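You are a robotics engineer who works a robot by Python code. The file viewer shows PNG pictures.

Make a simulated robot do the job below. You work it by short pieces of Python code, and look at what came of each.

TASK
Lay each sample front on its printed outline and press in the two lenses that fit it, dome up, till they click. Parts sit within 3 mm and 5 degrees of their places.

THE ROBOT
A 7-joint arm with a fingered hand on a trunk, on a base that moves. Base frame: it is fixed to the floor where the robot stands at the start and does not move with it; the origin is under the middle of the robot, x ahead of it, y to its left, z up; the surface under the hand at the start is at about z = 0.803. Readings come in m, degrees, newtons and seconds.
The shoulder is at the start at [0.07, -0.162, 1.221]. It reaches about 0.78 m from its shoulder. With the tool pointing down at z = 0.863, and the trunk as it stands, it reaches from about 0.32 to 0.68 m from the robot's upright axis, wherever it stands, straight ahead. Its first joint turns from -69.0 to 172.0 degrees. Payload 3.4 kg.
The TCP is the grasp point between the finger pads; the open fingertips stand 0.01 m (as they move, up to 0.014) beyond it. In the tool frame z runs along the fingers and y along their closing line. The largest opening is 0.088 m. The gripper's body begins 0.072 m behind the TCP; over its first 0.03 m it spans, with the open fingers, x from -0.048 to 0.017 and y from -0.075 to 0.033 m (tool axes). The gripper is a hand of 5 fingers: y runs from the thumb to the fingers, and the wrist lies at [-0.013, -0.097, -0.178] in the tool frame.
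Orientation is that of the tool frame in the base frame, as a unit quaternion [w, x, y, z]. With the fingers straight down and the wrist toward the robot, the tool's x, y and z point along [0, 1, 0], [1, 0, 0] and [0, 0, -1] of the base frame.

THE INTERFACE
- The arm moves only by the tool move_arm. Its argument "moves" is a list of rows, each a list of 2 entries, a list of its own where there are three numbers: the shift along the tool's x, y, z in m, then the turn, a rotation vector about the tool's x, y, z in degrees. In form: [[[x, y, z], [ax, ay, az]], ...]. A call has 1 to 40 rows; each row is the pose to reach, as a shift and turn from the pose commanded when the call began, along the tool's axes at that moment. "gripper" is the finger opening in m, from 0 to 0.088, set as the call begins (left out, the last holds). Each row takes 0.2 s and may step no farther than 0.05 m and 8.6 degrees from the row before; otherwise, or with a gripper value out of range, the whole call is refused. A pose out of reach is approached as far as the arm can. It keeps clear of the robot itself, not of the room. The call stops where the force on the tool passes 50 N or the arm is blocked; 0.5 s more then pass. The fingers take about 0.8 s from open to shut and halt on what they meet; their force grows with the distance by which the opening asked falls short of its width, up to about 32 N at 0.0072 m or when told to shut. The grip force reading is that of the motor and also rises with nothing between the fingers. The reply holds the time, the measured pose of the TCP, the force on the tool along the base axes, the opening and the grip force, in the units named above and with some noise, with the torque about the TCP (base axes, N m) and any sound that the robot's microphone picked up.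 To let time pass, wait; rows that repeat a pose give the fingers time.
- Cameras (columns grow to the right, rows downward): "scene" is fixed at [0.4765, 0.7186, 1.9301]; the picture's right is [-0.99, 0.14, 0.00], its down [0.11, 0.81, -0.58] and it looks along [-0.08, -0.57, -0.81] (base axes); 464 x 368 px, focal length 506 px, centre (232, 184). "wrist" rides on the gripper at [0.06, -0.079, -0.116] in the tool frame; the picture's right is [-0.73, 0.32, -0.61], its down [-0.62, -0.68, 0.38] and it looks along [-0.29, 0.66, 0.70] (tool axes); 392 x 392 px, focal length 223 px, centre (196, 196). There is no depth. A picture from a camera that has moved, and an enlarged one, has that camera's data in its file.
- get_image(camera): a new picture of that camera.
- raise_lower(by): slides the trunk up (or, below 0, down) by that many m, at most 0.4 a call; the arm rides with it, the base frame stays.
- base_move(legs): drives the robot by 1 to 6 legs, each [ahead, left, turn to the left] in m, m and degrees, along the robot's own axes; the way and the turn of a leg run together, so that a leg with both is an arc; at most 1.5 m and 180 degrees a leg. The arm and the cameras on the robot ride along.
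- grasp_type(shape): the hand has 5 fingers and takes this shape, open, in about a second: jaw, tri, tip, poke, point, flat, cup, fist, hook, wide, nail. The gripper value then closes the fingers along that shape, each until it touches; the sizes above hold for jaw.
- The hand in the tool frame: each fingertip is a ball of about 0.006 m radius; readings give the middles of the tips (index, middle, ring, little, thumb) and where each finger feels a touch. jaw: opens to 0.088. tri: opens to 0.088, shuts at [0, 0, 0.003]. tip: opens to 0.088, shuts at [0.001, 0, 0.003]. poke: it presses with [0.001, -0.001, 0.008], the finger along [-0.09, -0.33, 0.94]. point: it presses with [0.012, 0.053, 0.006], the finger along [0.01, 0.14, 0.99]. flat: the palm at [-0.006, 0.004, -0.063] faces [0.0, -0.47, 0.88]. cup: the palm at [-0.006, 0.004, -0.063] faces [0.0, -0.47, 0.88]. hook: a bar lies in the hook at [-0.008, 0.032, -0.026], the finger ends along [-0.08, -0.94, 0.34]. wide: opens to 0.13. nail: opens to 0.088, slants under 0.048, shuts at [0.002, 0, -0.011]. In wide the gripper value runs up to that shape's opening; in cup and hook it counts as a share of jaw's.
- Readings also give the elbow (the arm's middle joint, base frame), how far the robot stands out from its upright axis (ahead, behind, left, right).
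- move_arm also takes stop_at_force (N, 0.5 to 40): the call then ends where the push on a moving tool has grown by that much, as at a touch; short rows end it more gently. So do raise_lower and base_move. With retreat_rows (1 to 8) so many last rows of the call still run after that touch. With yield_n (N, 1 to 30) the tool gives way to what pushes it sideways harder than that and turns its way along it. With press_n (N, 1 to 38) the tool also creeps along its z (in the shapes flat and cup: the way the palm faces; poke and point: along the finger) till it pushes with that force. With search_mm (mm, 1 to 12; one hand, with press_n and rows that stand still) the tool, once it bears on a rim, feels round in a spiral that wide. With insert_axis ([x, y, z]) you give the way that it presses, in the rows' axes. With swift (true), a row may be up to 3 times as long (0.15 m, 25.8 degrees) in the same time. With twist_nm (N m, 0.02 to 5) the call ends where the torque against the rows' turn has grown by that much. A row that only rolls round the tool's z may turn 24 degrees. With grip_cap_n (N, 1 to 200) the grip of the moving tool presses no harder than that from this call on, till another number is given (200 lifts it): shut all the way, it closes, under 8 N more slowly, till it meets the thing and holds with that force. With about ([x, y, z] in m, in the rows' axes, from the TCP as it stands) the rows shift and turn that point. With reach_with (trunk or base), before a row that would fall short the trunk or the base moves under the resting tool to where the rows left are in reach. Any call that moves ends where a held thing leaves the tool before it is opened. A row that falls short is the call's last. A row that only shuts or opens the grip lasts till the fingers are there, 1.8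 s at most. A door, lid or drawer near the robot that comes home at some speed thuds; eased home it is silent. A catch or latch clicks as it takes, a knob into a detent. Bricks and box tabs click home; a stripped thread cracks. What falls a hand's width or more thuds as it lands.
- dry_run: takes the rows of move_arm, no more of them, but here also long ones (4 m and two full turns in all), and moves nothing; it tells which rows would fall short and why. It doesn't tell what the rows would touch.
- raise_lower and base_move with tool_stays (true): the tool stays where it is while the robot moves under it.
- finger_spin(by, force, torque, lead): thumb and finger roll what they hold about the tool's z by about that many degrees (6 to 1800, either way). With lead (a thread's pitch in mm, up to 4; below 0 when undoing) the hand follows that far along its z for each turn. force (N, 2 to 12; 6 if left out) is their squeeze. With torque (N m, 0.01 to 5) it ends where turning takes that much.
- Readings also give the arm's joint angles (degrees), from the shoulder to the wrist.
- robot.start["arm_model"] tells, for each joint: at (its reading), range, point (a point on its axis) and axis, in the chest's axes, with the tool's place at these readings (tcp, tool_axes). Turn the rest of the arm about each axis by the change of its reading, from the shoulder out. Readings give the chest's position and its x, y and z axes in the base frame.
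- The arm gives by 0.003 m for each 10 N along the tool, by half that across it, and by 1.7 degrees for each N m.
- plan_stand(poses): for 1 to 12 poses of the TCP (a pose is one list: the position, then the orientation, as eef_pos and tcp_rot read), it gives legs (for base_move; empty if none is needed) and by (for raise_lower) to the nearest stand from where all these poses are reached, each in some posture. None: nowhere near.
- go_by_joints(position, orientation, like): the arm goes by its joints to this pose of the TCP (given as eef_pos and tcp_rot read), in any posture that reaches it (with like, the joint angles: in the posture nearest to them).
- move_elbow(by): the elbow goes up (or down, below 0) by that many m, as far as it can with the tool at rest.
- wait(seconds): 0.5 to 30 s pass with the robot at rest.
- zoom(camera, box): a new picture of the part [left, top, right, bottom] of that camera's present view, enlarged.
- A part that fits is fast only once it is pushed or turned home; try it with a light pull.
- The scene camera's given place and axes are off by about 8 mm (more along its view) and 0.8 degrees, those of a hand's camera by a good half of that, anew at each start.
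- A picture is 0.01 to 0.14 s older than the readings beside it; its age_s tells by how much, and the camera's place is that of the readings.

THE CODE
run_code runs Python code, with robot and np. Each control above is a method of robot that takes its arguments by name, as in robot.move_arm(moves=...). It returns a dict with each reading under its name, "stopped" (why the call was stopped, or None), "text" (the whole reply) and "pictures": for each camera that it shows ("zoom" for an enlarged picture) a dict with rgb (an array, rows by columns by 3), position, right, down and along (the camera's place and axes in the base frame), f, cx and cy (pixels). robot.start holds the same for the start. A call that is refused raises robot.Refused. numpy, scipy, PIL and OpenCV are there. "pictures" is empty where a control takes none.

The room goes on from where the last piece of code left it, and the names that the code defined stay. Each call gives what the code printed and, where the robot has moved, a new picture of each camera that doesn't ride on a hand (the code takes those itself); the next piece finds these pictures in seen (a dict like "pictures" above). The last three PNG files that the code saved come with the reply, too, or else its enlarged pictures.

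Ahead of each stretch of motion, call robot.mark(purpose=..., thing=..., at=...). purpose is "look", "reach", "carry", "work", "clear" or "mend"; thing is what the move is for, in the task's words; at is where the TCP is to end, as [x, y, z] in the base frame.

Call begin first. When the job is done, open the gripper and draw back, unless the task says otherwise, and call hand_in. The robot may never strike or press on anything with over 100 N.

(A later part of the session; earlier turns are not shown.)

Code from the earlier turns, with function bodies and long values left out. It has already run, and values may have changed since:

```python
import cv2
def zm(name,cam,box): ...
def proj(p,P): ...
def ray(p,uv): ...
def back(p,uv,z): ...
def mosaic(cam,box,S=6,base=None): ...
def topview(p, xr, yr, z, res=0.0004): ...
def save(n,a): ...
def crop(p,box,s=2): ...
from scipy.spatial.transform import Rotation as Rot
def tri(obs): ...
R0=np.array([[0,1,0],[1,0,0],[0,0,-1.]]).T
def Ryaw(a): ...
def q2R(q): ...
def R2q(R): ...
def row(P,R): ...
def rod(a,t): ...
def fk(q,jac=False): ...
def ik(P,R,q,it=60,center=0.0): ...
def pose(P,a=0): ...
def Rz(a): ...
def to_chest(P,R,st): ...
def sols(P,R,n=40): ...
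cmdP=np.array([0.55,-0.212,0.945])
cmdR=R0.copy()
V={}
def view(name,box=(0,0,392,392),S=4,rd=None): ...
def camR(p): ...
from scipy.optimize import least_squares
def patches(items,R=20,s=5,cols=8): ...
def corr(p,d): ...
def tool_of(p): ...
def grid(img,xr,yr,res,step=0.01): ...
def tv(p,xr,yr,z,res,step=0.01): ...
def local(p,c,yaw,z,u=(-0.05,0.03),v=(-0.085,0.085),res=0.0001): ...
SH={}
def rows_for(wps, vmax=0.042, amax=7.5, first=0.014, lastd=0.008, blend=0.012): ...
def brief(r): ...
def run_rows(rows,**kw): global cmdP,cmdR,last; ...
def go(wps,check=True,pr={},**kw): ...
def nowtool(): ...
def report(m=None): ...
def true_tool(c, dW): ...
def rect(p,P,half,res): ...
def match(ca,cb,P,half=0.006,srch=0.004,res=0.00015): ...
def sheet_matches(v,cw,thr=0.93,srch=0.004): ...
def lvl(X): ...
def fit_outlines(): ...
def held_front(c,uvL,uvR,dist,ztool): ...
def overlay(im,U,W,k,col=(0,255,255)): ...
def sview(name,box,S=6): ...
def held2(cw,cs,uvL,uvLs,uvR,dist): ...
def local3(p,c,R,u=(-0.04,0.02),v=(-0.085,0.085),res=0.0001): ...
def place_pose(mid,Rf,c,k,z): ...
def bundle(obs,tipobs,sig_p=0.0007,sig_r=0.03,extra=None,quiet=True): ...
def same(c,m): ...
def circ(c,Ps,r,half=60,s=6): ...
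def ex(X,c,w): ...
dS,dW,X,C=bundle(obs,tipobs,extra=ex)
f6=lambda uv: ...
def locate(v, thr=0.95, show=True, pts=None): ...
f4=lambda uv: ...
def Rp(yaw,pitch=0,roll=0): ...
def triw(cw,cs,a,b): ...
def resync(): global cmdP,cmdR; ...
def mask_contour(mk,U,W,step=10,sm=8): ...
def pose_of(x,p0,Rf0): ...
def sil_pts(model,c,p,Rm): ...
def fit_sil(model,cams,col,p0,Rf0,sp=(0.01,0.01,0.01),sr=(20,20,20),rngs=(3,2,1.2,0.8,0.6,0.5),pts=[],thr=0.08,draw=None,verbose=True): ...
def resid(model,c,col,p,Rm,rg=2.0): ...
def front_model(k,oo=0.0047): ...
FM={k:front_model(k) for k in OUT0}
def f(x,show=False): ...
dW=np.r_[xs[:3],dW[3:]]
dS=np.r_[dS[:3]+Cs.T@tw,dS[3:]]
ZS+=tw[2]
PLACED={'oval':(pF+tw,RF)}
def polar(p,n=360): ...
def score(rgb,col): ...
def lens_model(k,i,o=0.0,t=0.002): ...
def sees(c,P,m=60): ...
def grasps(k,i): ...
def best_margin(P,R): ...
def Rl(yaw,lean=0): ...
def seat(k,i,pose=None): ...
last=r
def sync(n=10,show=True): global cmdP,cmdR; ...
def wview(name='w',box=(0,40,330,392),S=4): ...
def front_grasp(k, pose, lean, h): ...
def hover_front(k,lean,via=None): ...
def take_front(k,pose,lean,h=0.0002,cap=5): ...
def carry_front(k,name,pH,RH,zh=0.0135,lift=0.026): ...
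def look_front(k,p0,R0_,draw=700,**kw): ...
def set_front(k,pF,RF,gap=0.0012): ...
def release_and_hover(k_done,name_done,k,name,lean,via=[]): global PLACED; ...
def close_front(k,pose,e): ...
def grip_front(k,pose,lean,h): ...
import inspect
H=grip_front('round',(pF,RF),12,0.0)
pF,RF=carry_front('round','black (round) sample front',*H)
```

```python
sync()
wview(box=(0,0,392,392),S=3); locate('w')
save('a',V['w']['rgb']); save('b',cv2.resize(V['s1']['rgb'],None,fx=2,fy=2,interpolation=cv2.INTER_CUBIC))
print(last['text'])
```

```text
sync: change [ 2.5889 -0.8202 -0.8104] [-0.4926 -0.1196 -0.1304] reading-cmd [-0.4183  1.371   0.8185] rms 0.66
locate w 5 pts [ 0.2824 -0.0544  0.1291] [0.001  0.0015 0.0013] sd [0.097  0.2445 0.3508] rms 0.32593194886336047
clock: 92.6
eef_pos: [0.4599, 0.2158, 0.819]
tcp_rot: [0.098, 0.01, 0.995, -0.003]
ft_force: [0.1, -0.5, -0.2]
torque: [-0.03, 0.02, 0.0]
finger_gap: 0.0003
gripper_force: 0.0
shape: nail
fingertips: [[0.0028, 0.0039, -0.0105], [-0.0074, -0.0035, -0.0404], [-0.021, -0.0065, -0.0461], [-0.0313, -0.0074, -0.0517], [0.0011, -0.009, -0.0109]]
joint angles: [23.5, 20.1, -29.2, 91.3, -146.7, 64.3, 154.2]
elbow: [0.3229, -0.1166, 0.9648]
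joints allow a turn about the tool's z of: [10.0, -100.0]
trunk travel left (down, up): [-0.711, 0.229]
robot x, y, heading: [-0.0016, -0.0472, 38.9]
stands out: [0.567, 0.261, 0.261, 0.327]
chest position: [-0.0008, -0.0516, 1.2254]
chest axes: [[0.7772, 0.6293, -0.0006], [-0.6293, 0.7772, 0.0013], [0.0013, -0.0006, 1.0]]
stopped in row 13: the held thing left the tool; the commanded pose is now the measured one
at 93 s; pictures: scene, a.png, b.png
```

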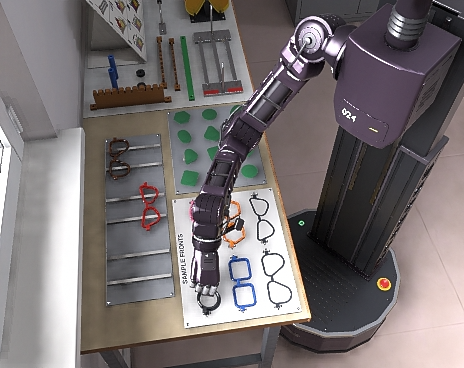

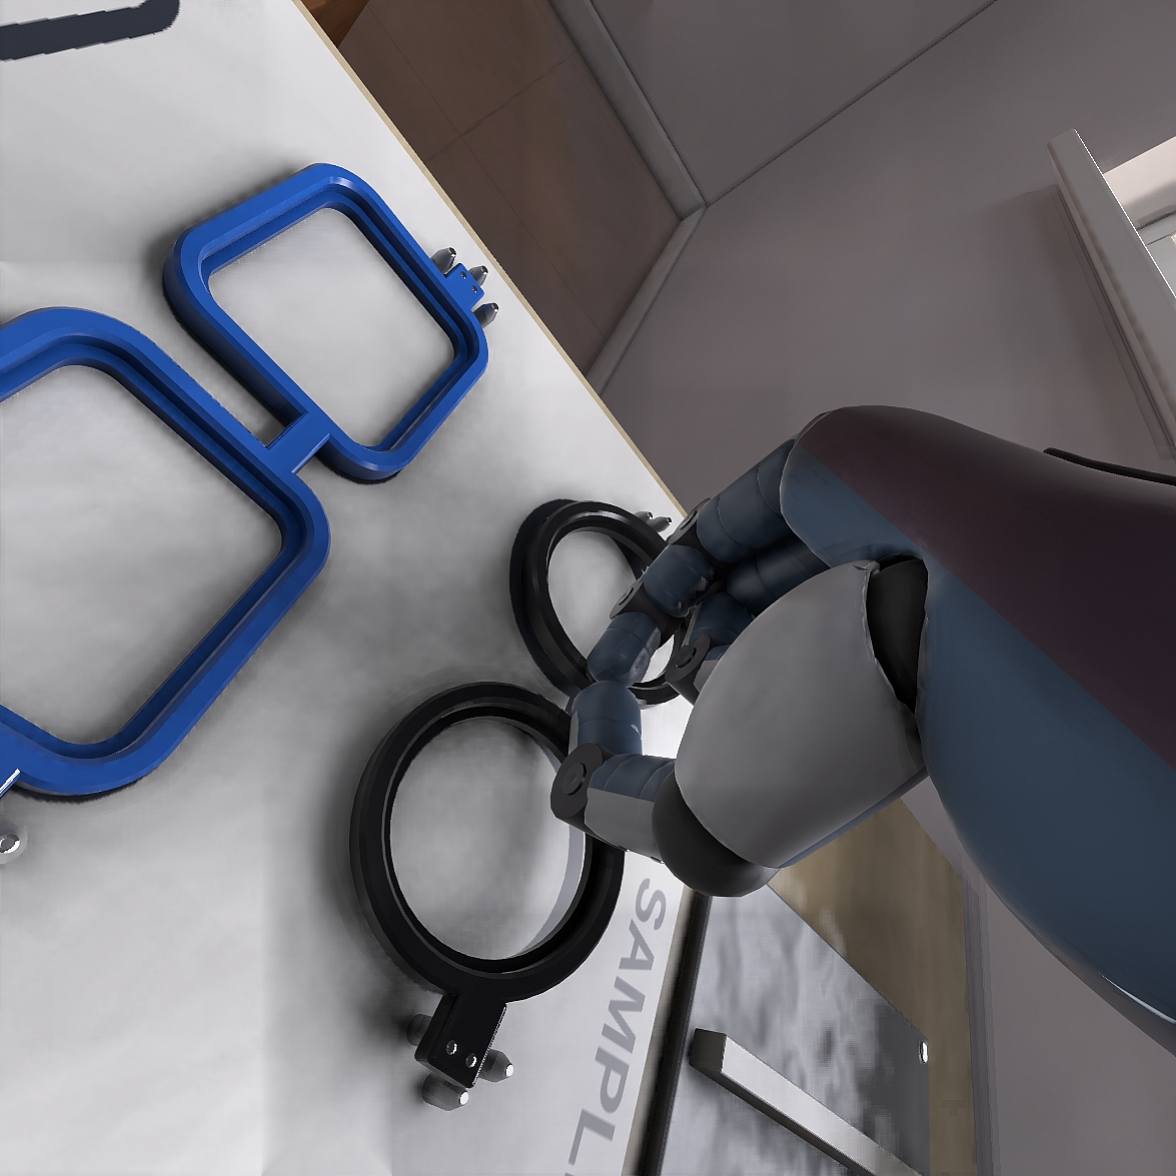

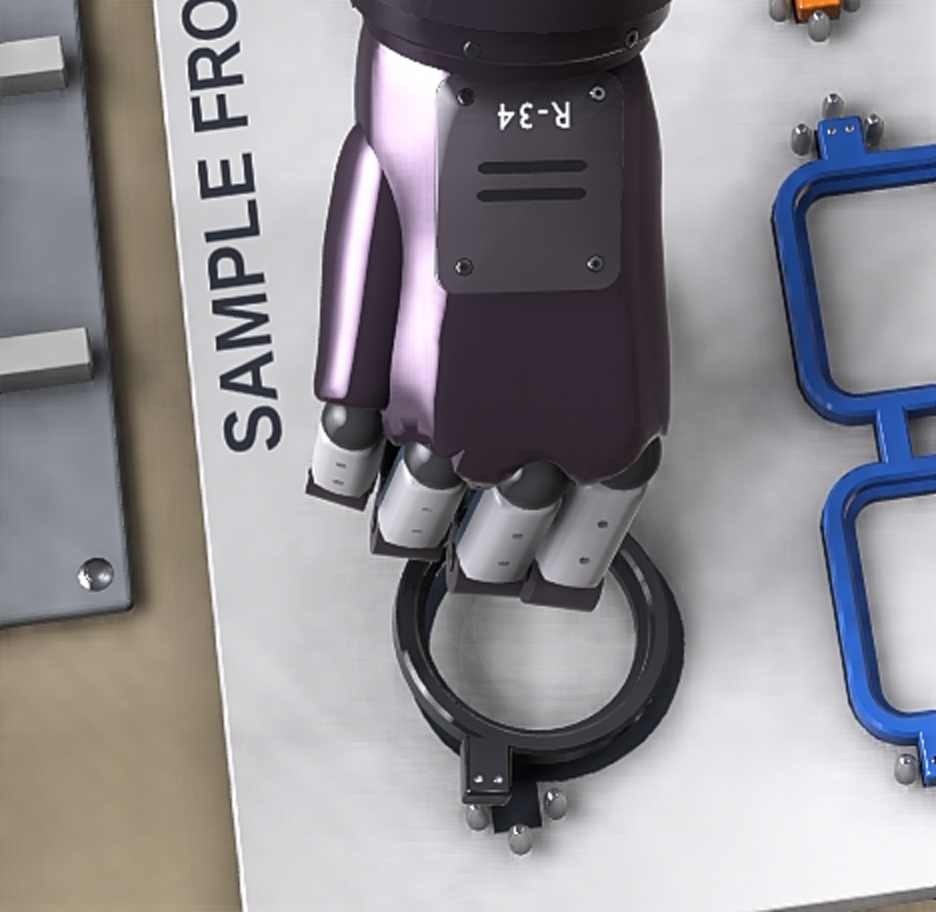

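```python
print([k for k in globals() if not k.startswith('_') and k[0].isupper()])
print({k:(v if not hasattr(v,'shape') or v.size<20 else v.shape) for k,v in SH['round'].items() if k!='holes'}.keys())
for k,v in SH['round'].items():
    print(k, type(v), (np.round(v,4) if np.size(np.array(v,dtype=object))<20 and not isinstance(v,(list,dict)) else ''))
m=mosaic('wrist',[120,310,186,376],S=6); V['w2']=m
save('a',cv2.resize(m['rgb'],None,fx=2,fy=2,interpolation=cv2.INTER_CUBIC))
m=mosaic('wrist',[160,150,250,250],S=6); save('b',cv2.resize((255*(m['rgb']/255.)**0.6).astype(np.uint8),None,fx=1.5,fy=1.5,interpolation=cv2.INTER_CUBIC))
```

```text
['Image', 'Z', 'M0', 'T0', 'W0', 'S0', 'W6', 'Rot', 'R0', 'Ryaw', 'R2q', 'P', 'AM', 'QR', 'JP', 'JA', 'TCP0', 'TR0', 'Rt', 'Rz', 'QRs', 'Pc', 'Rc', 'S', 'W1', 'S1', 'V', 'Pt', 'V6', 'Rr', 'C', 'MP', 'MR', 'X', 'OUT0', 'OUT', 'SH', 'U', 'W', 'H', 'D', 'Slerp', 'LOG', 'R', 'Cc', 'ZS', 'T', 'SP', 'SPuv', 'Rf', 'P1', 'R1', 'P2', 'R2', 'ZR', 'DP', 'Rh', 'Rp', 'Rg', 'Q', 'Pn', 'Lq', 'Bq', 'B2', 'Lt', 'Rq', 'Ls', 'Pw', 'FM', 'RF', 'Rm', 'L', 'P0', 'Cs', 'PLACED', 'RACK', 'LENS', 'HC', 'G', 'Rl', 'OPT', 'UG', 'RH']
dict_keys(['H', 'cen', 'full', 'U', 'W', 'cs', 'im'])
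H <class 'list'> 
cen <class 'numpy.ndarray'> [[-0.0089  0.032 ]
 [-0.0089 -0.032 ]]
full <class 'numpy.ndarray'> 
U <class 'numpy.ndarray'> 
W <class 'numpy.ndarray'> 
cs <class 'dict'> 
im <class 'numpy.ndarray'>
at 93 s; pictures: a.png, b.png
```

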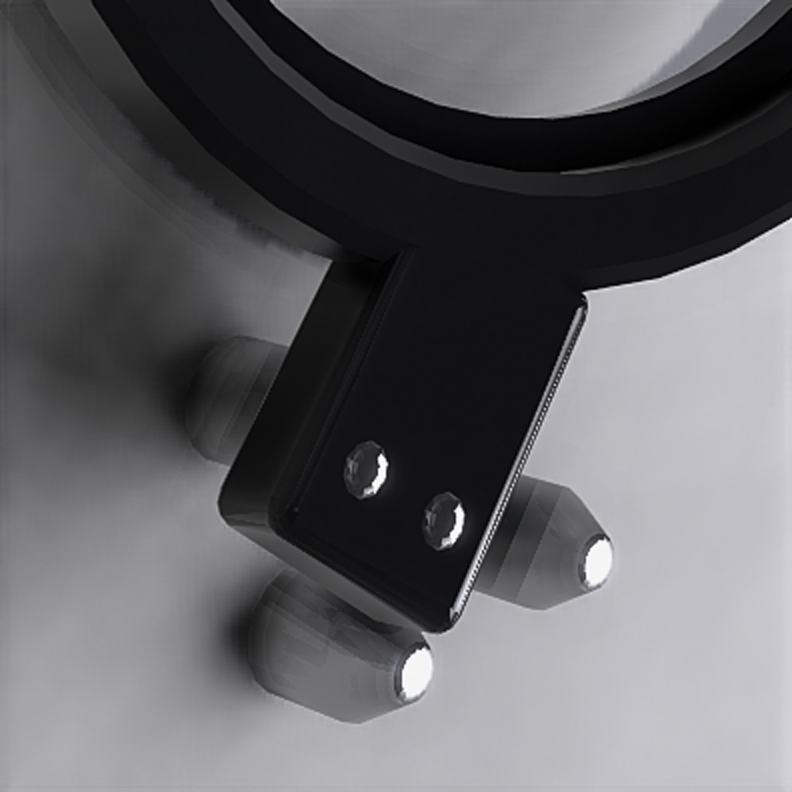

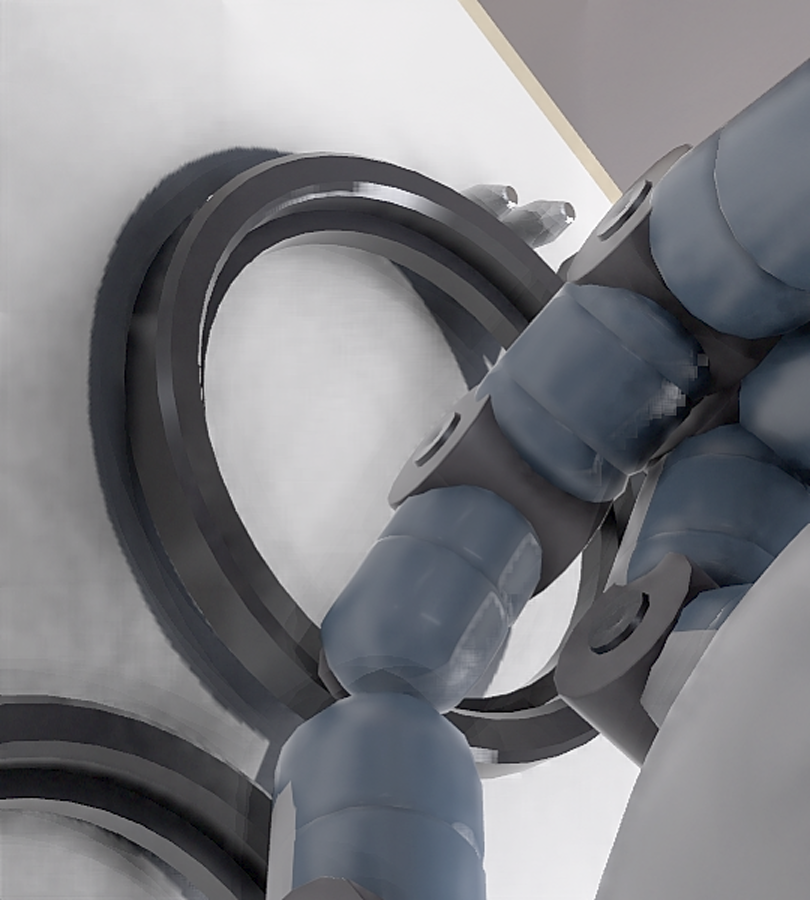

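```python
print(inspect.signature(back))
pb,Rb=PLACED['square']
for uv in [(205,72),(214,72),(257,387),(268,386)]:
    print(Rb.T@(back(C['s2'],uv,ZS+0.0068)-pb))
c2=dict(V['w2']); c2.update({k:C['w'][k] for k in ('position','right','down','along')}); 
print(V['w2']['position']-V['w']['position'], V['w2']['along']-V['w']['along'])
pts=[(c2,[-0.0019,-0.0722,0],np.array([366,470])/2),(c2,[0.0019,-0.0722,0],np.array([444,521])/2),(C['s1'],[0.0019,0.0722,0],np.array([478,779])/2),(C['s1'],[-0.0019,0.0722,0],np.array([496,778])/2)]
for c,L,uv in pts: print(back(c,uv,ZS+0.008+0.0068))
```

```text
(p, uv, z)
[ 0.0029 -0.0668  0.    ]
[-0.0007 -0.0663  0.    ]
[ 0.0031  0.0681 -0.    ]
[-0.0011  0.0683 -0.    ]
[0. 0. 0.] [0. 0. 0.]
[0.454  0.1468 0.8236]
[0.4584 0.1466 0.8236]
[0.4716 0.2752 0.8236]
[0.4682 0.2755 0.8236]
at 93 s; pictures: none, as the robot has not moved
```

```python
vr=0.0647
pts=[(c2,[-0.0021,-vr,0],np.array([366,470])/2),(c2,[0.0021,-vr,0],np.array([444,521])/2),(C['s1'],[0.0021,vr,0],np.array([478,779])/2),(C['s1'],[-0.0021,vr,0],np.array([496,778])/2)]
wview(); locate('w')
for pit in (-13,):
    pF,RF=fit_sil(FM['round'],[C['w'],C['s1']],'round',np.array([0.463,0.211,0.8236]),Rot.from_euler('ZXY',[-6,0,pit],degrees=True).as_matrix(),draw=800,rngs=(3,2,1.2,0.8,0.6,0.5),pts=pts)
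print([proj(c,RF@np.array(L)+pF)-uv for c,L,uv in pts])
print(true_tool(C['w'],dW)[0],cmdP)
```

```text
locate w 6 pts [ 0.2754 -0.0164  0.1876] [0.0002 0.0017 0.0015] sd [0.0953 0.1933 0.2773] rms 0.2648525965591234
fit [0.4623 0.2109 0.8233] yaw,roll,pitch [ -5.96  -0.76 -13.06] n [340, 201] in 218 med 0.29 sd [0.06 0.04 0.08 0.08 0.25 0.07]
[array([-3.1044, -0.7773]), array([1.4882, 2.6242]), array([1.4816, 0.1468]), array([3.4017, 1.1376])]
[0.4596 0.2146 0.8182] [0.4603 0.2144 0.8182]
at 93 s; pictures: fit.png
```

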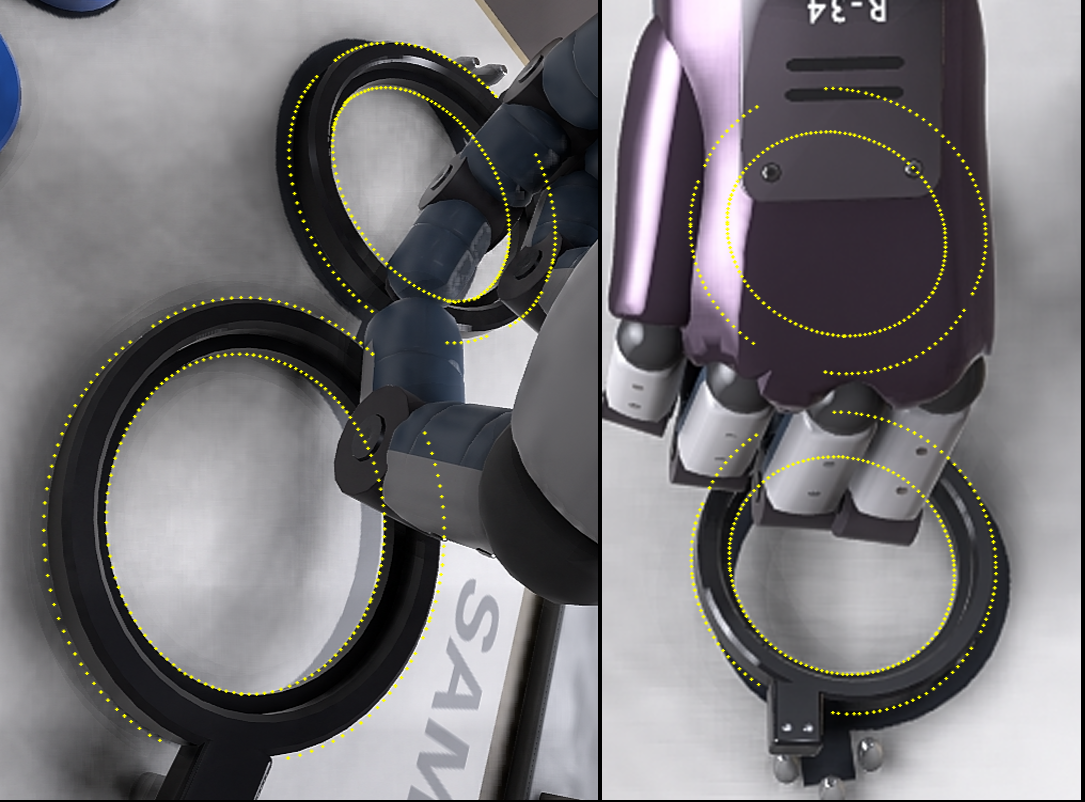

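```python
Rg=Rl(90-5.96,13)
g=pF+RF@np.array([-0.009,0,-0.0065]); Pg=g-Rg@np.array([0.0015,-0.0005,-0.0055])
P,R=true_tool(C['w'],dW)
robot.mark(purpose='mend',thing='black (round) sample front',at=[float(v) for v in Pg])
run_rows([row(cmdP,cmdR)],gripper=0.033)
go([(cmdP+Pg-P,Rg@R.T@cmdR)],pr=dict(first=0.005,lastd=0.003))
wview(); locate('w'); P,R=true_tool(C['w'],dW); print('tool-wanted',(P-Pg)*1e3,Rot.from_matrix(R@Rg.T).as_rotvec(degrees=True))
p2,R2=fit_sil(FM['round'],[C['w']],'round',pF,RF,draw=800,rngs=(1.5,1.2,0.8,0.6,0.5),sp=(0.001,0.001,0.001),sr=(1,1,1))
```

```text
clock 93.4 | eef_pos [0.46, 0.2157, 0.819] | ft_force [-0.3, -0.8, 0.5] | finger_gap 0.033 | gripper_force 0.1 | joint [23.5, 20.1, -29.2, 91.3, -146.7, 64.3, 154.2] | tips [0.0009, 0.0234, -0.0112] [0.0018, -0.023, -0.0106] | stopped None
   >> mean force: [0.18, 0.08, 0.16]
   >> joints allow a turn about the tool's z of: [10.0, -100.0]
clock 94.6 | eef_pos [0.4584, 0.2111, 0.811] | ft_force [0.3, 0.1, -0.2] | finger_gap 0.033 | gripper_force 0.0 | joint [21.0, 18.7, -28.7, 92.8, -154.1, 63.7, 159.3] | tips [0.0009, 0.0234, -0.0112] [0.0018, -0.023, -0.0106] | stopped None
   >> joints allow a turn about the tool's z of: [10.0, -100.0]
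locate w 3 pts [ 0.9929 -0.1748 -0.0453] [ 0.0002  0.0042 -0.0002] sd [0.1092 0.3525 0.4757] rms 0.37407072962009874
tool-wanted [ 0.7576 -0.8725  0.2489] [-0.2651 -0.0249 -0.0196]
fit [0.4631 0.2113 0.8223] yaw,roll,pitch [ -5.51  -0.34 -13.13] n [283] in 156 med 0.15 sd [0.13 0.1  0.15 0.13 0.28 0.12]
at 95 s; pictures: scene, fit.png
```

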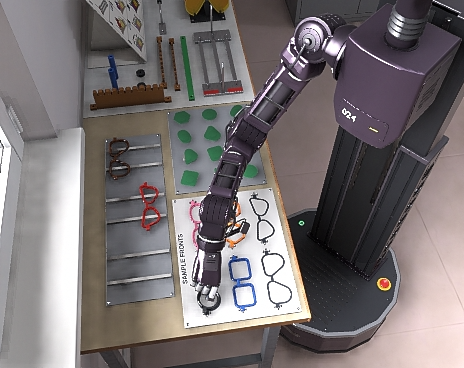

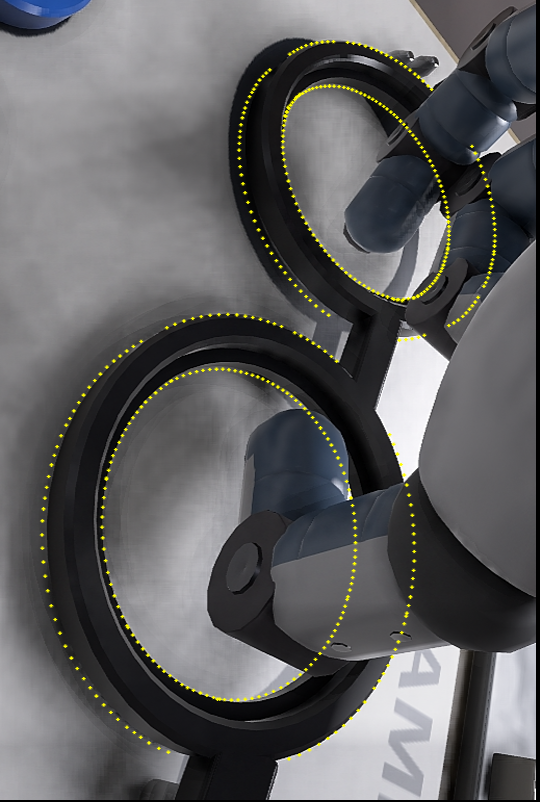

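```python
run_rows([row(cmdP+cmdR@[0,0,0.001],cmdR)]*2)
run_rows([row(cmdP,cmdR)],gripper=0.0,grip_cap_n=5)
wview(); locate('w'); pH,RH=fit_sil(FM['round'],[C['w']],'round',p2,R2,draw=700,rngs=(2,1.2,0.8,0.6,0.5)); P,R=true_tool(C['w'],dW); print('in tool',R.T@(pH-P), 'g',R.T@(pH+RH@[-0.009,0,-0.0063]-P))
```

```text
clock 95.3 | eef_pos [0.4581, 0.2129, 0.8095] | ft_force [0.8, 0.6, 0.4] | finger_gap 0.033 | gripper_force 0.1 | joint [21.1, 18.6, -28.8, 92.5, -154.1, 63.5, 159.2] | tips [0.0009, 0.0234, -0.0112] [0.0018, -0.023, -0.0106] | stopped None
   >> joints allow a turn about the tool's z of: [10.0, -100.0]
clock 96.9 | eef_pos [0.4579, 0.2128, 0.8098] | ft_force [-0.3, -0.8, 1.5] | finger_gap 0.0153 | gripper_force 4.6 | joint [21.1, 18.6, -28.8, 92.5, -154.1, 63.5, 159.2] | tips [0.0019, 0.0125, -0.0103] [0.0016, -0.0154, -0.0109] | stopped None
   >> mean force: [-0.23, -0.08, 0.16]
   >> touch: [[-0.0016, 0.0085, -0.0053], -, -, -, [-0.0003, -0.0116, -0.0056]]
   >> joints allow a turn about the tool's z of: [10.0, -100.0]
locate w 3 pts [ 0.1686 -1.4039  0.7601] [ 0.0036  0.0011 -0.0001] sd [0.1114 0.4283 0.5725] rms 0.13177467984978924
fit [0.4662 0.2114 0.8183] yaw,roll,pitch [ -2.17   2.4  -10.03] n [265] in 134 med 0.20 sd [0.16 0.15 0.18 0.16 0.36 0.14]
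in tool [-0.0095  0.0007 -0.0065] g [-0.0002  0.0005 -0.0007]
at 97 s; pictures: scene, fit.png
```

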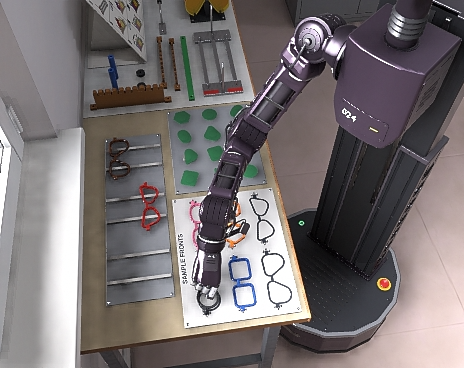

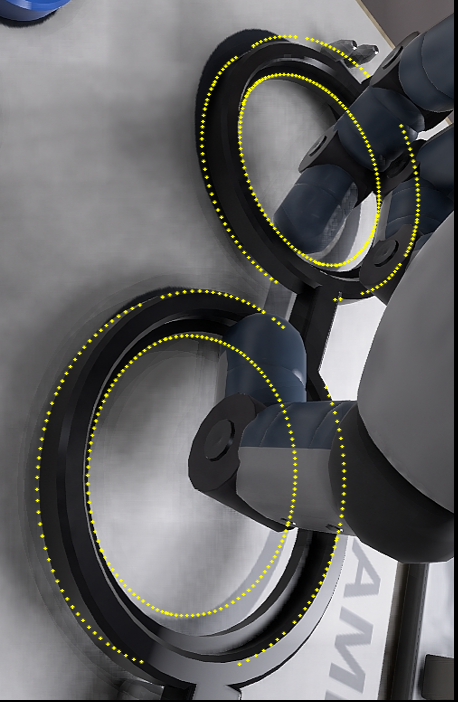

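```python
def black_views():
    global c2
    wview(box=(0,40,330,392)); 
    uv=proj(C['w'],np.array([0.461,0.148,0.822]))/4+[0,40]; b=[int(uv[0]-33),min(int(uv[1]-33),326)]
    m=mosaic('wrist',[b[0],b[1],b[0]+66,b[1]+66],S=6); V['w2']=m; C['w2']=corr(m,dW)
    uv=proj(corr(robot.start['pictures']['scene'],dS),np.array([0.4647,0.2129,0.82])); sview('s1',(int(uv[0]-39),int(uv[1]-38),int(uv[0]+39),int(uv[1]+38)))
    save('a',np.hstack([cv2.resize(m['rgb'],None,fx=2,fy=2,interpolation=cv2.INTER_CUBIC)[:792],cv2.resize(V['s1']['rgb'][258:456,170:368],None,fx=4,fy=4,interpolation=cv2.INTER_CUBIC)]))
    save('b',V['w']['rgb'][400:,300:1000])
black_views()
```

```text
at 97 s; pictures: a.png, b.png
```

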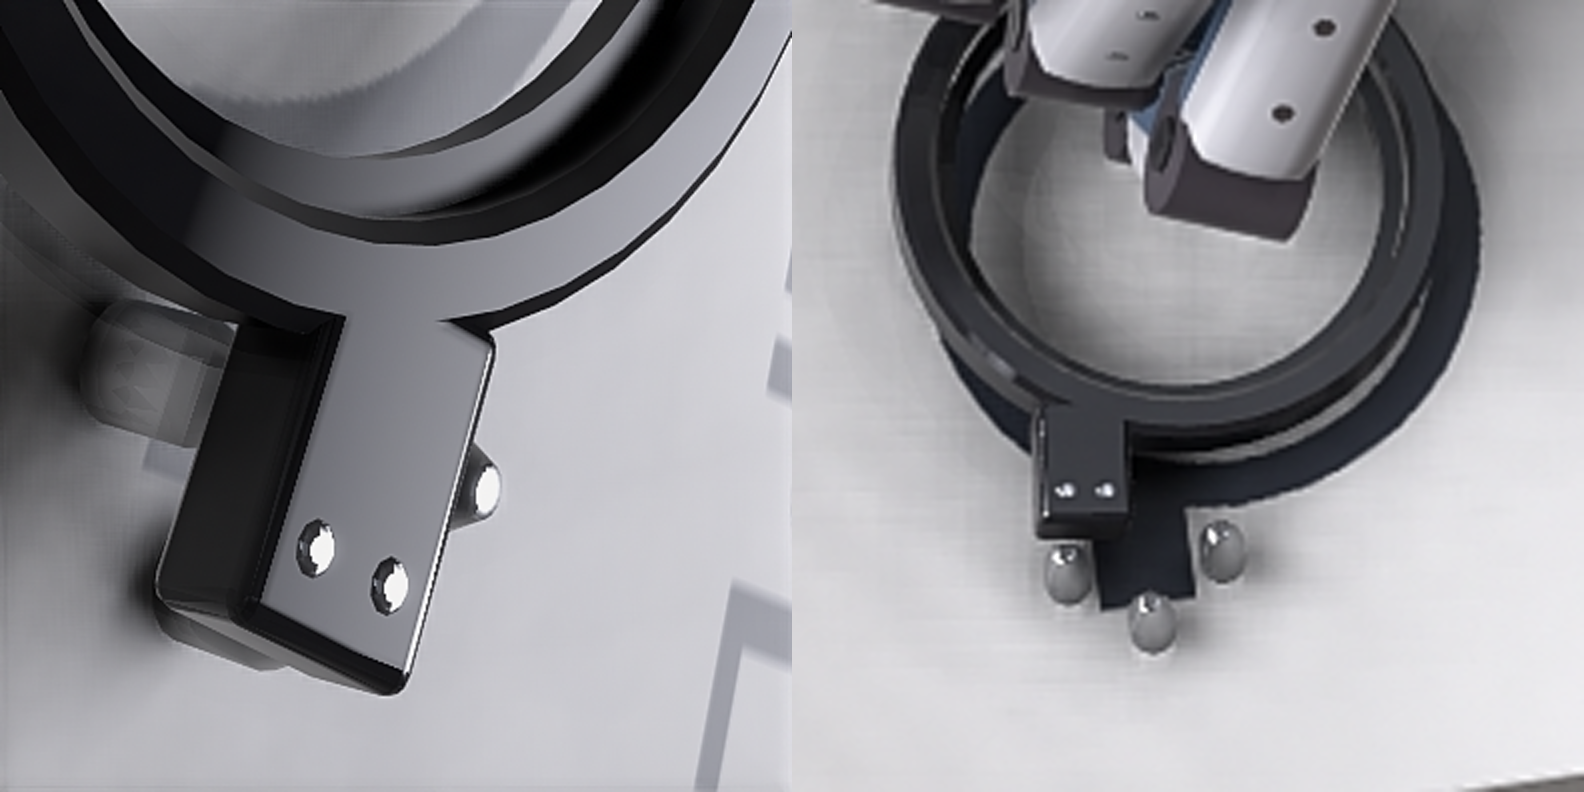

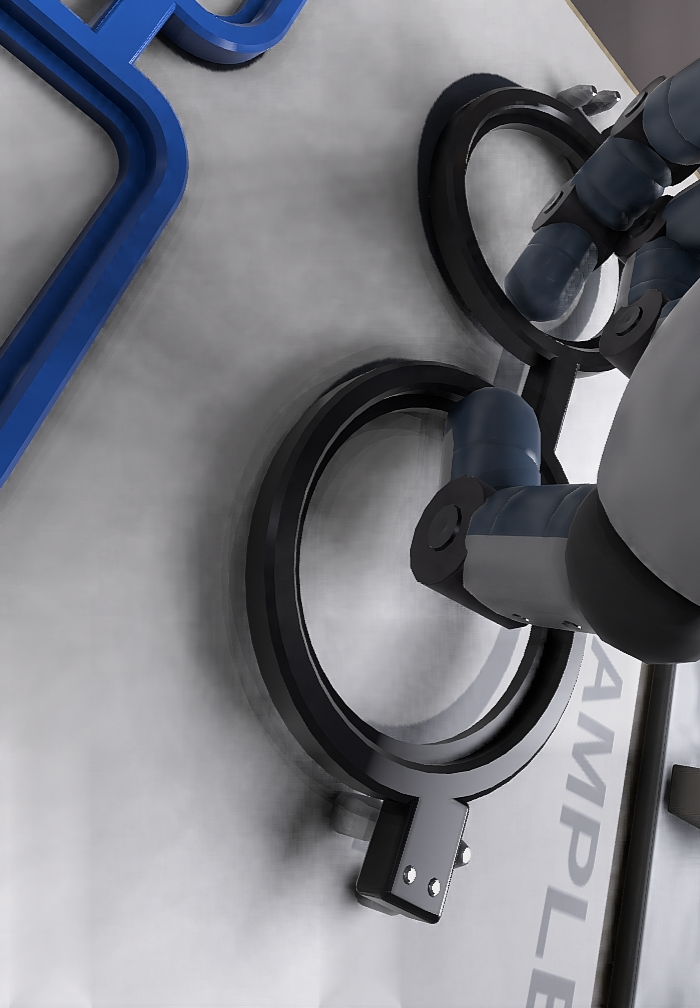

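```python
def riv_fit(wl,wr,sl,sr_,p0,R0_,draw=800,vr=0.0647):
    pts=[(C['w2'],[-0.0021,-vr,0],np.array(wl)/2),(C['w2'],[0.0021,-vr,0],np.array(wr)/2),(C['s1'],[0.0021,vr,0],(np.array(sl)-[792,0])/4+[170,258]),(C['s1'],[-0.0021,vr,0],(np.array(sr_)-[792,0])/4+[170,258])]
    def f(x):
        p,Rm=pose_of(x,p0,R0_); return np.r_[np.ravel([(proj(c,Rm@np.array(L)+p)-uv)/(3 if c is C['w2'] else 1) for c,L,uv in pts]),x[:3]/0.004,x[3:]/np.radians([3,3,5])]
    s=least_squares(f,np.zeros(6),x_scale=1e-3); p,Rm=pose_of(s.x,p0,R0_); print('rivets',p,Rot.from_matrix(Rm).as_euler('ZXY',degrees=True),s.fun[:8])
    return fit_sil(FM['round'],[C['w'],C['s1']],'round',p,Rm,draw=draw,rngs=(2,1.5,1.0,0.8,0.6,0.5),pts=pts,sp=(0.002,)*3,sr=(3,3,3))
pH,RH=riv_fit((316,547),(389,586),(1065,490),(1106,490),p2+[0,-0.003,0],R2)
P,R=true_tool(C['w'],dW); print(P,cmdP,'in tool',R.T@(pH-P), 'g',R.T@(pH+RH@[-0.009,0,-0.0063]-P))
```

```text
rivets [0.4656 0.2073 0.8194] [ -3.6795  -1.6104 -11.809 ] [-0.8383 -0.0063  0.8634 -0.0987 -0.3277 -0.0673  0.3153 -0.1073]
fit [0.4638 0.207  0.8203] yaw,roll,pitch [-4.92 -3.41 -5.02] n [261, 210] in 150 med 0.37 sd [0.06 0.04 0.1  0.1  0.27 0.1 ]
[0.4588 0.2099 0.8098] [0.4588 0.2116 0.809 ] in tool [-0.0075 -0.0024 -0.009 ] g [ 0.0023 -0.0029 -0.004 ]
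at 97 s; pictures: fit.png
```

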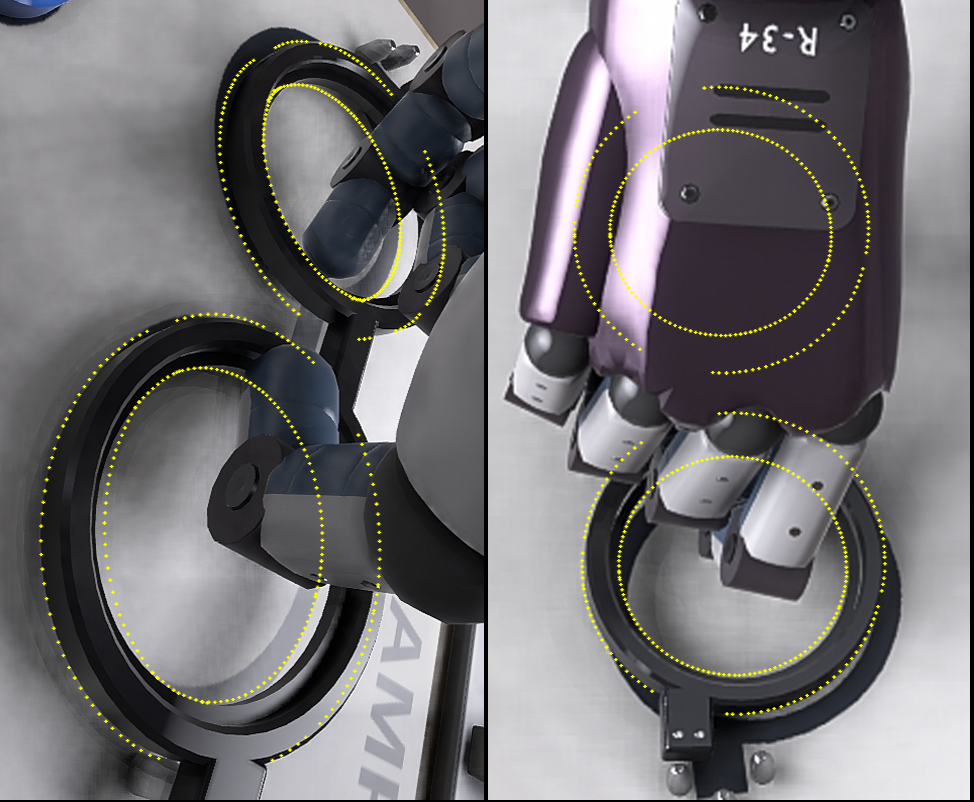

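```python
_score0=score
def score(rgb,col):
    if col=='lum': return cv2.GaussianBlur(-np.log(rgb.astype(np.float32).mean(2)+15)/2.5,(0,0),0.8)
    return _score0(rgb,col)
Pm,Nm,Pr=FM['round']; dd=np.minimum(*[np.linalg.norm(Pm-c,axis=1) for c in SH['round']['cen']]); inn=dd<0.024
print(np.unique(np.round(dd,4)),Pr[inn][0],Pr[~inn][0])
FMi=(Pm[inn],Nm[inn],Pr[inn])
C['w']=corr(V['w'],dW)
wl,wr,sl,sr_=(316,547),(389,586),(1065,490),(1106,490)
pts=[(C['w2'],[-0.0021,-vr,0],np.array(wl)/2),(C['w2'],[0.0021,-vr,0],np.array(wr)/2),(C['s1'],[0.0021,vr,0],(np.array(sl)-[792,0])/4+[170,258]),(C['s1'],[-0.0021,vr,0],(np.array(sr_)-[792,0])/4+[170,258])]
for z0,pit in ((0.821,-8),(0.826,-18),(0.824,-13)):
    pH,RH=fit_sil(FMi,[C['w'],C['s1']],'lum',np.array([0.4635,0.208,z0]),Rot.from_euler('ZXY',[-5,0,pit],degrees=True).as_matrix(),draw=800,rngs=(3,2,1.5,1.0,0.8,0.6,0.5),pts=pts,thr=0.12)
    print([np.round(proj(c,RH@np.array(L)+pH)-uv,1) for c,L,uv in pts])
```

```text
[0.0224 0.0225 0.0226 0.0271 0.0272 0.0273] [[-0.0011  0.    ]
 [ 0.0005 -0.0015]
 [ 0.0018 -0.0044]
 [ 0.0019 -0.0063]] [[ 0.     -0.0063]
 [ 0.     -0.0017]
 [-0.001   0.    ]
 [ 0.     -0.003 ]]
fit [0.4635 0.2069 0.8204] yaw,roll,pitch [-5.58 -4.18 -4.67] n [130, 129] in 68 med 0.40 sd [0.09 0.05 0.12 0.13 0.32 0.14]
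[array([-0.9, -0.8]), array([1.1, 0.8]), array([-0.3, -0. ]), array([ 0.5, -0.2])]
fit [0.4635 0.2069 0.8204] yaw,roll,pitch [-5.58 -4.17 -4.67] n [130, 128] in 68 med 0.40 sd [0.09 0.05 0.12 0.12 0.32 0.15]
[array([-0.9, -0.8]), array([1.1, 0.8]), array([-0.3, -0. ]), array([ 0.5, -0.2])]
fit [0.4635 0.2069 0.8204] yaw,roll,pitch [-5.59 -4.18 -4.67] n [130, 129] in 68 med 0.40 sd [0.09 0.05 0.12 0.13 0.32 0.14]
[array([-0.9, -0.8]), array([1.1, 0.8]), array([-0.3, -0. ]), array([ 0.5, -0.2])]
at 97 s; pictures: fit.png
```

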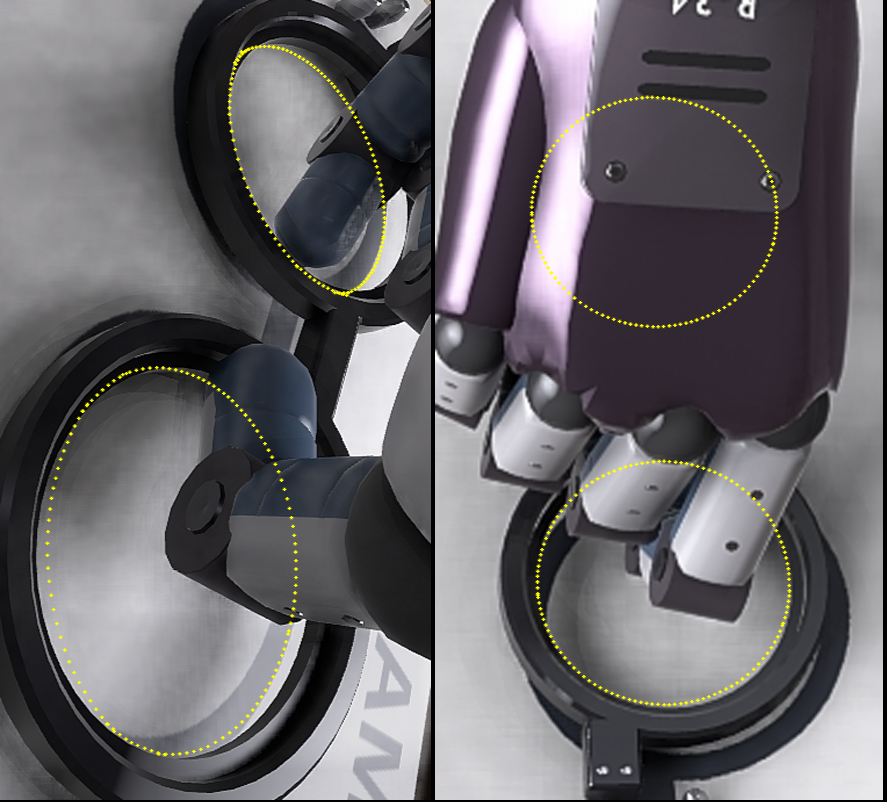

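```python
from scipy.spatial import cKDTree
def man_fit(edges,pts,p0,R0_,model=FMi):
    def f(x):
        p,Rm=pose_of(x[:6],p0,R0_); r=[]
        for c,E,s in edges:
            L,uv,n2,sc=sil_pts(model,c,p,Rm); _,j=cKDTree(uv).query(E); r+=list(((E-uv[j])*n2[j]).sum(1)/s)
        for c,L,uv in pts:
            L=np.array(L)+[0,np.sign(L[1])*x[6],0]; r+=list((proj(c,Rm@L+p)-uv)/(2 if c is C['w2'] else 0.7))
        return np.r_[r,x[6]/0.003]
    s=least_squares(f,np.zeros(7),x_scale=[1e-3]*3+[0.02]*3+[1e-3],loss='soft_l1'); p,Rm=pose_of(s.x[:6],p0,R0_)
    print(p,Rot.from_matrix(Rm).as_euler('ZXY',degrees=True),'dv',s.x[6],'res',np.round(s.fun,1)); return p,Rm
E=np.array([(400,408),(340,440),(315,490),(301,550),(305,610),(322,670),(350,715),(385,738),(415,744),(450,738),(485,718),(515,680),(528,640),(510,124),(480,135),(467,165),(468,210),(483,255),(590,340),(612,320),(540,135)],float)+[300,400]
Es=(np.array([(1150,384),(1080,365),(1020,325),(1230,377),(1300,345),(1355,285),(1382,200),(1375,120)],float)-[792,0])/4+[170,258]
pH,RH=man_fit([(C['w'],E,2),(C['s1'],Es,0.7)],pts,np.array([0.4635,0.208,0.824]),Rot.from_euler('ZXY',[-5,0,-13],degrees=True).as_matrix())
_=fit_sil(FM['round'],[C['w'],C['s1']],'lum',pH,RH,draw=800,rngs=(0.5,),sp=(1e-5,)*3,sr=(0.01,)*3,thr=0.12)
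P,R=true_tool(C['w'],dW); print(P,cmdP,'in tool',R.T@(pH-P), 'g',R.T@(pH+RH@[-0.009,0,-0.0063]-P))
```

```text
[0.4639 0.2075 0.8215] [ -4.8346  -2.1336 -10.0927] dv 0.00047363070532194885 res [-1.6 -1.6  0.8 -0.6 -0.6 -2.1 -4.2 -3.9 -2.6 -2.1 -2.3 -1.9 -0.1 -3.3 -1.2  0.3  0.3  0.4 -1.6 -3.1 -2.4 -1.9 -1.8 -1.3 -1.7 -2.1 -2.7 -4.1 -5.8 -1.6 -0.3
  0.9  0.4  1.  -0.3  2.  -0.2  0.2]
fit [0.4639 0.2075 0.8215] yaw,roll,pitch [ -4.83  -2.13 -10.09] n [329, 202] in 132 med 0.40 sd [0.01 0.01 0.01 0.01 0.01 0.01]
[0.4588 0.2099 0.8098] [0.4588 0.2116 0.809 ] in tool [-0.0078 -0.0019 -0.0102] g [ 0.0015 -0.0023 -0.0044]
at 97 s; pictures: fit.png
```

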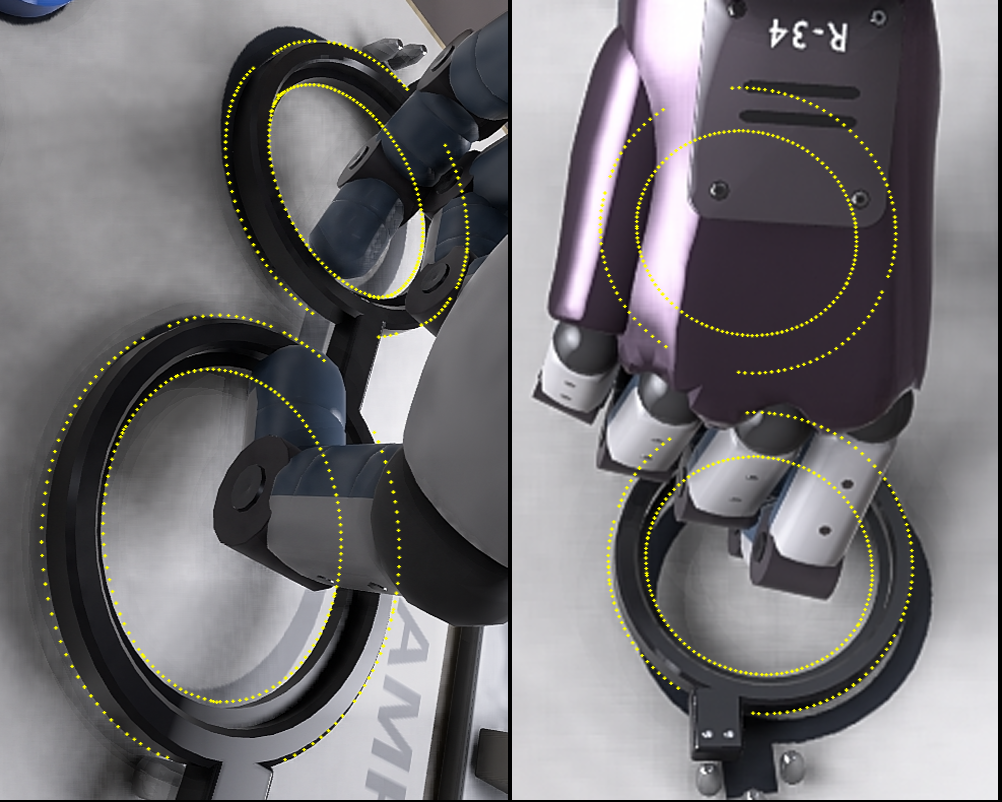

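```python
RHm=Rot.from_euler('ZXY',[-5.2,-1.0,-11],degrees=True).as_matrix()
P1,R1=place_pose(pH,RHm,C['w'],'round',ZS+0.0068+0.0125)
P1=P1+(P-cmdP)*[0.5,0.5,0.5]
robot.mark(purpose='mend',thing='black (round) sample front',at=[float(P1[0]),float(P1[1]),float(P1[2]-0.011)])
print(P1,Rot.from_matrix(R1@R0.T).as_euler('ZYX',degrees=True))
go([(cmdP+[0,0,0.007],cmdR),(P1,R1)],pr=dict(first=0.004,lastd=0.006,blend=0.003,amax=4)); report()
black_views()
```

```text
[0.4572 0.2158 0.8173] [89.2654 -0.4648 -2.1292]
clock 99.2 | eef_pos [0.4588, 0.2165, 0.8173] | ft_force [1.1, 0.5, 0.1] | finger_gap 0.0147 | gripper_force 5.1 | joint [25.7, 19.5, -26.4, 85.8, -136.4, 66.6, 151.0] | tips [0.0028, 0.0124, -0.0101] [0.0016, -0.0154, -0.0109] | stopped None
   >> touch: [[-0.0016, 0.0094, -0.0044], -, -, -, [0.0, -0.0114, -0.0059]]
   >> joints allow a turn about the tool's z of: [20.0, -70.0]
tool by camera - cmd (mm) [-0.4964 -0.2295  0.4665] deg [ 0.2857  0.0109 -0.2211] | reading-cmd [1.6496 0.6692 0.0477] [ 0.1233  0.0692 -0.0564]
at 99 s; pictures: scene, a.png, b.png
```

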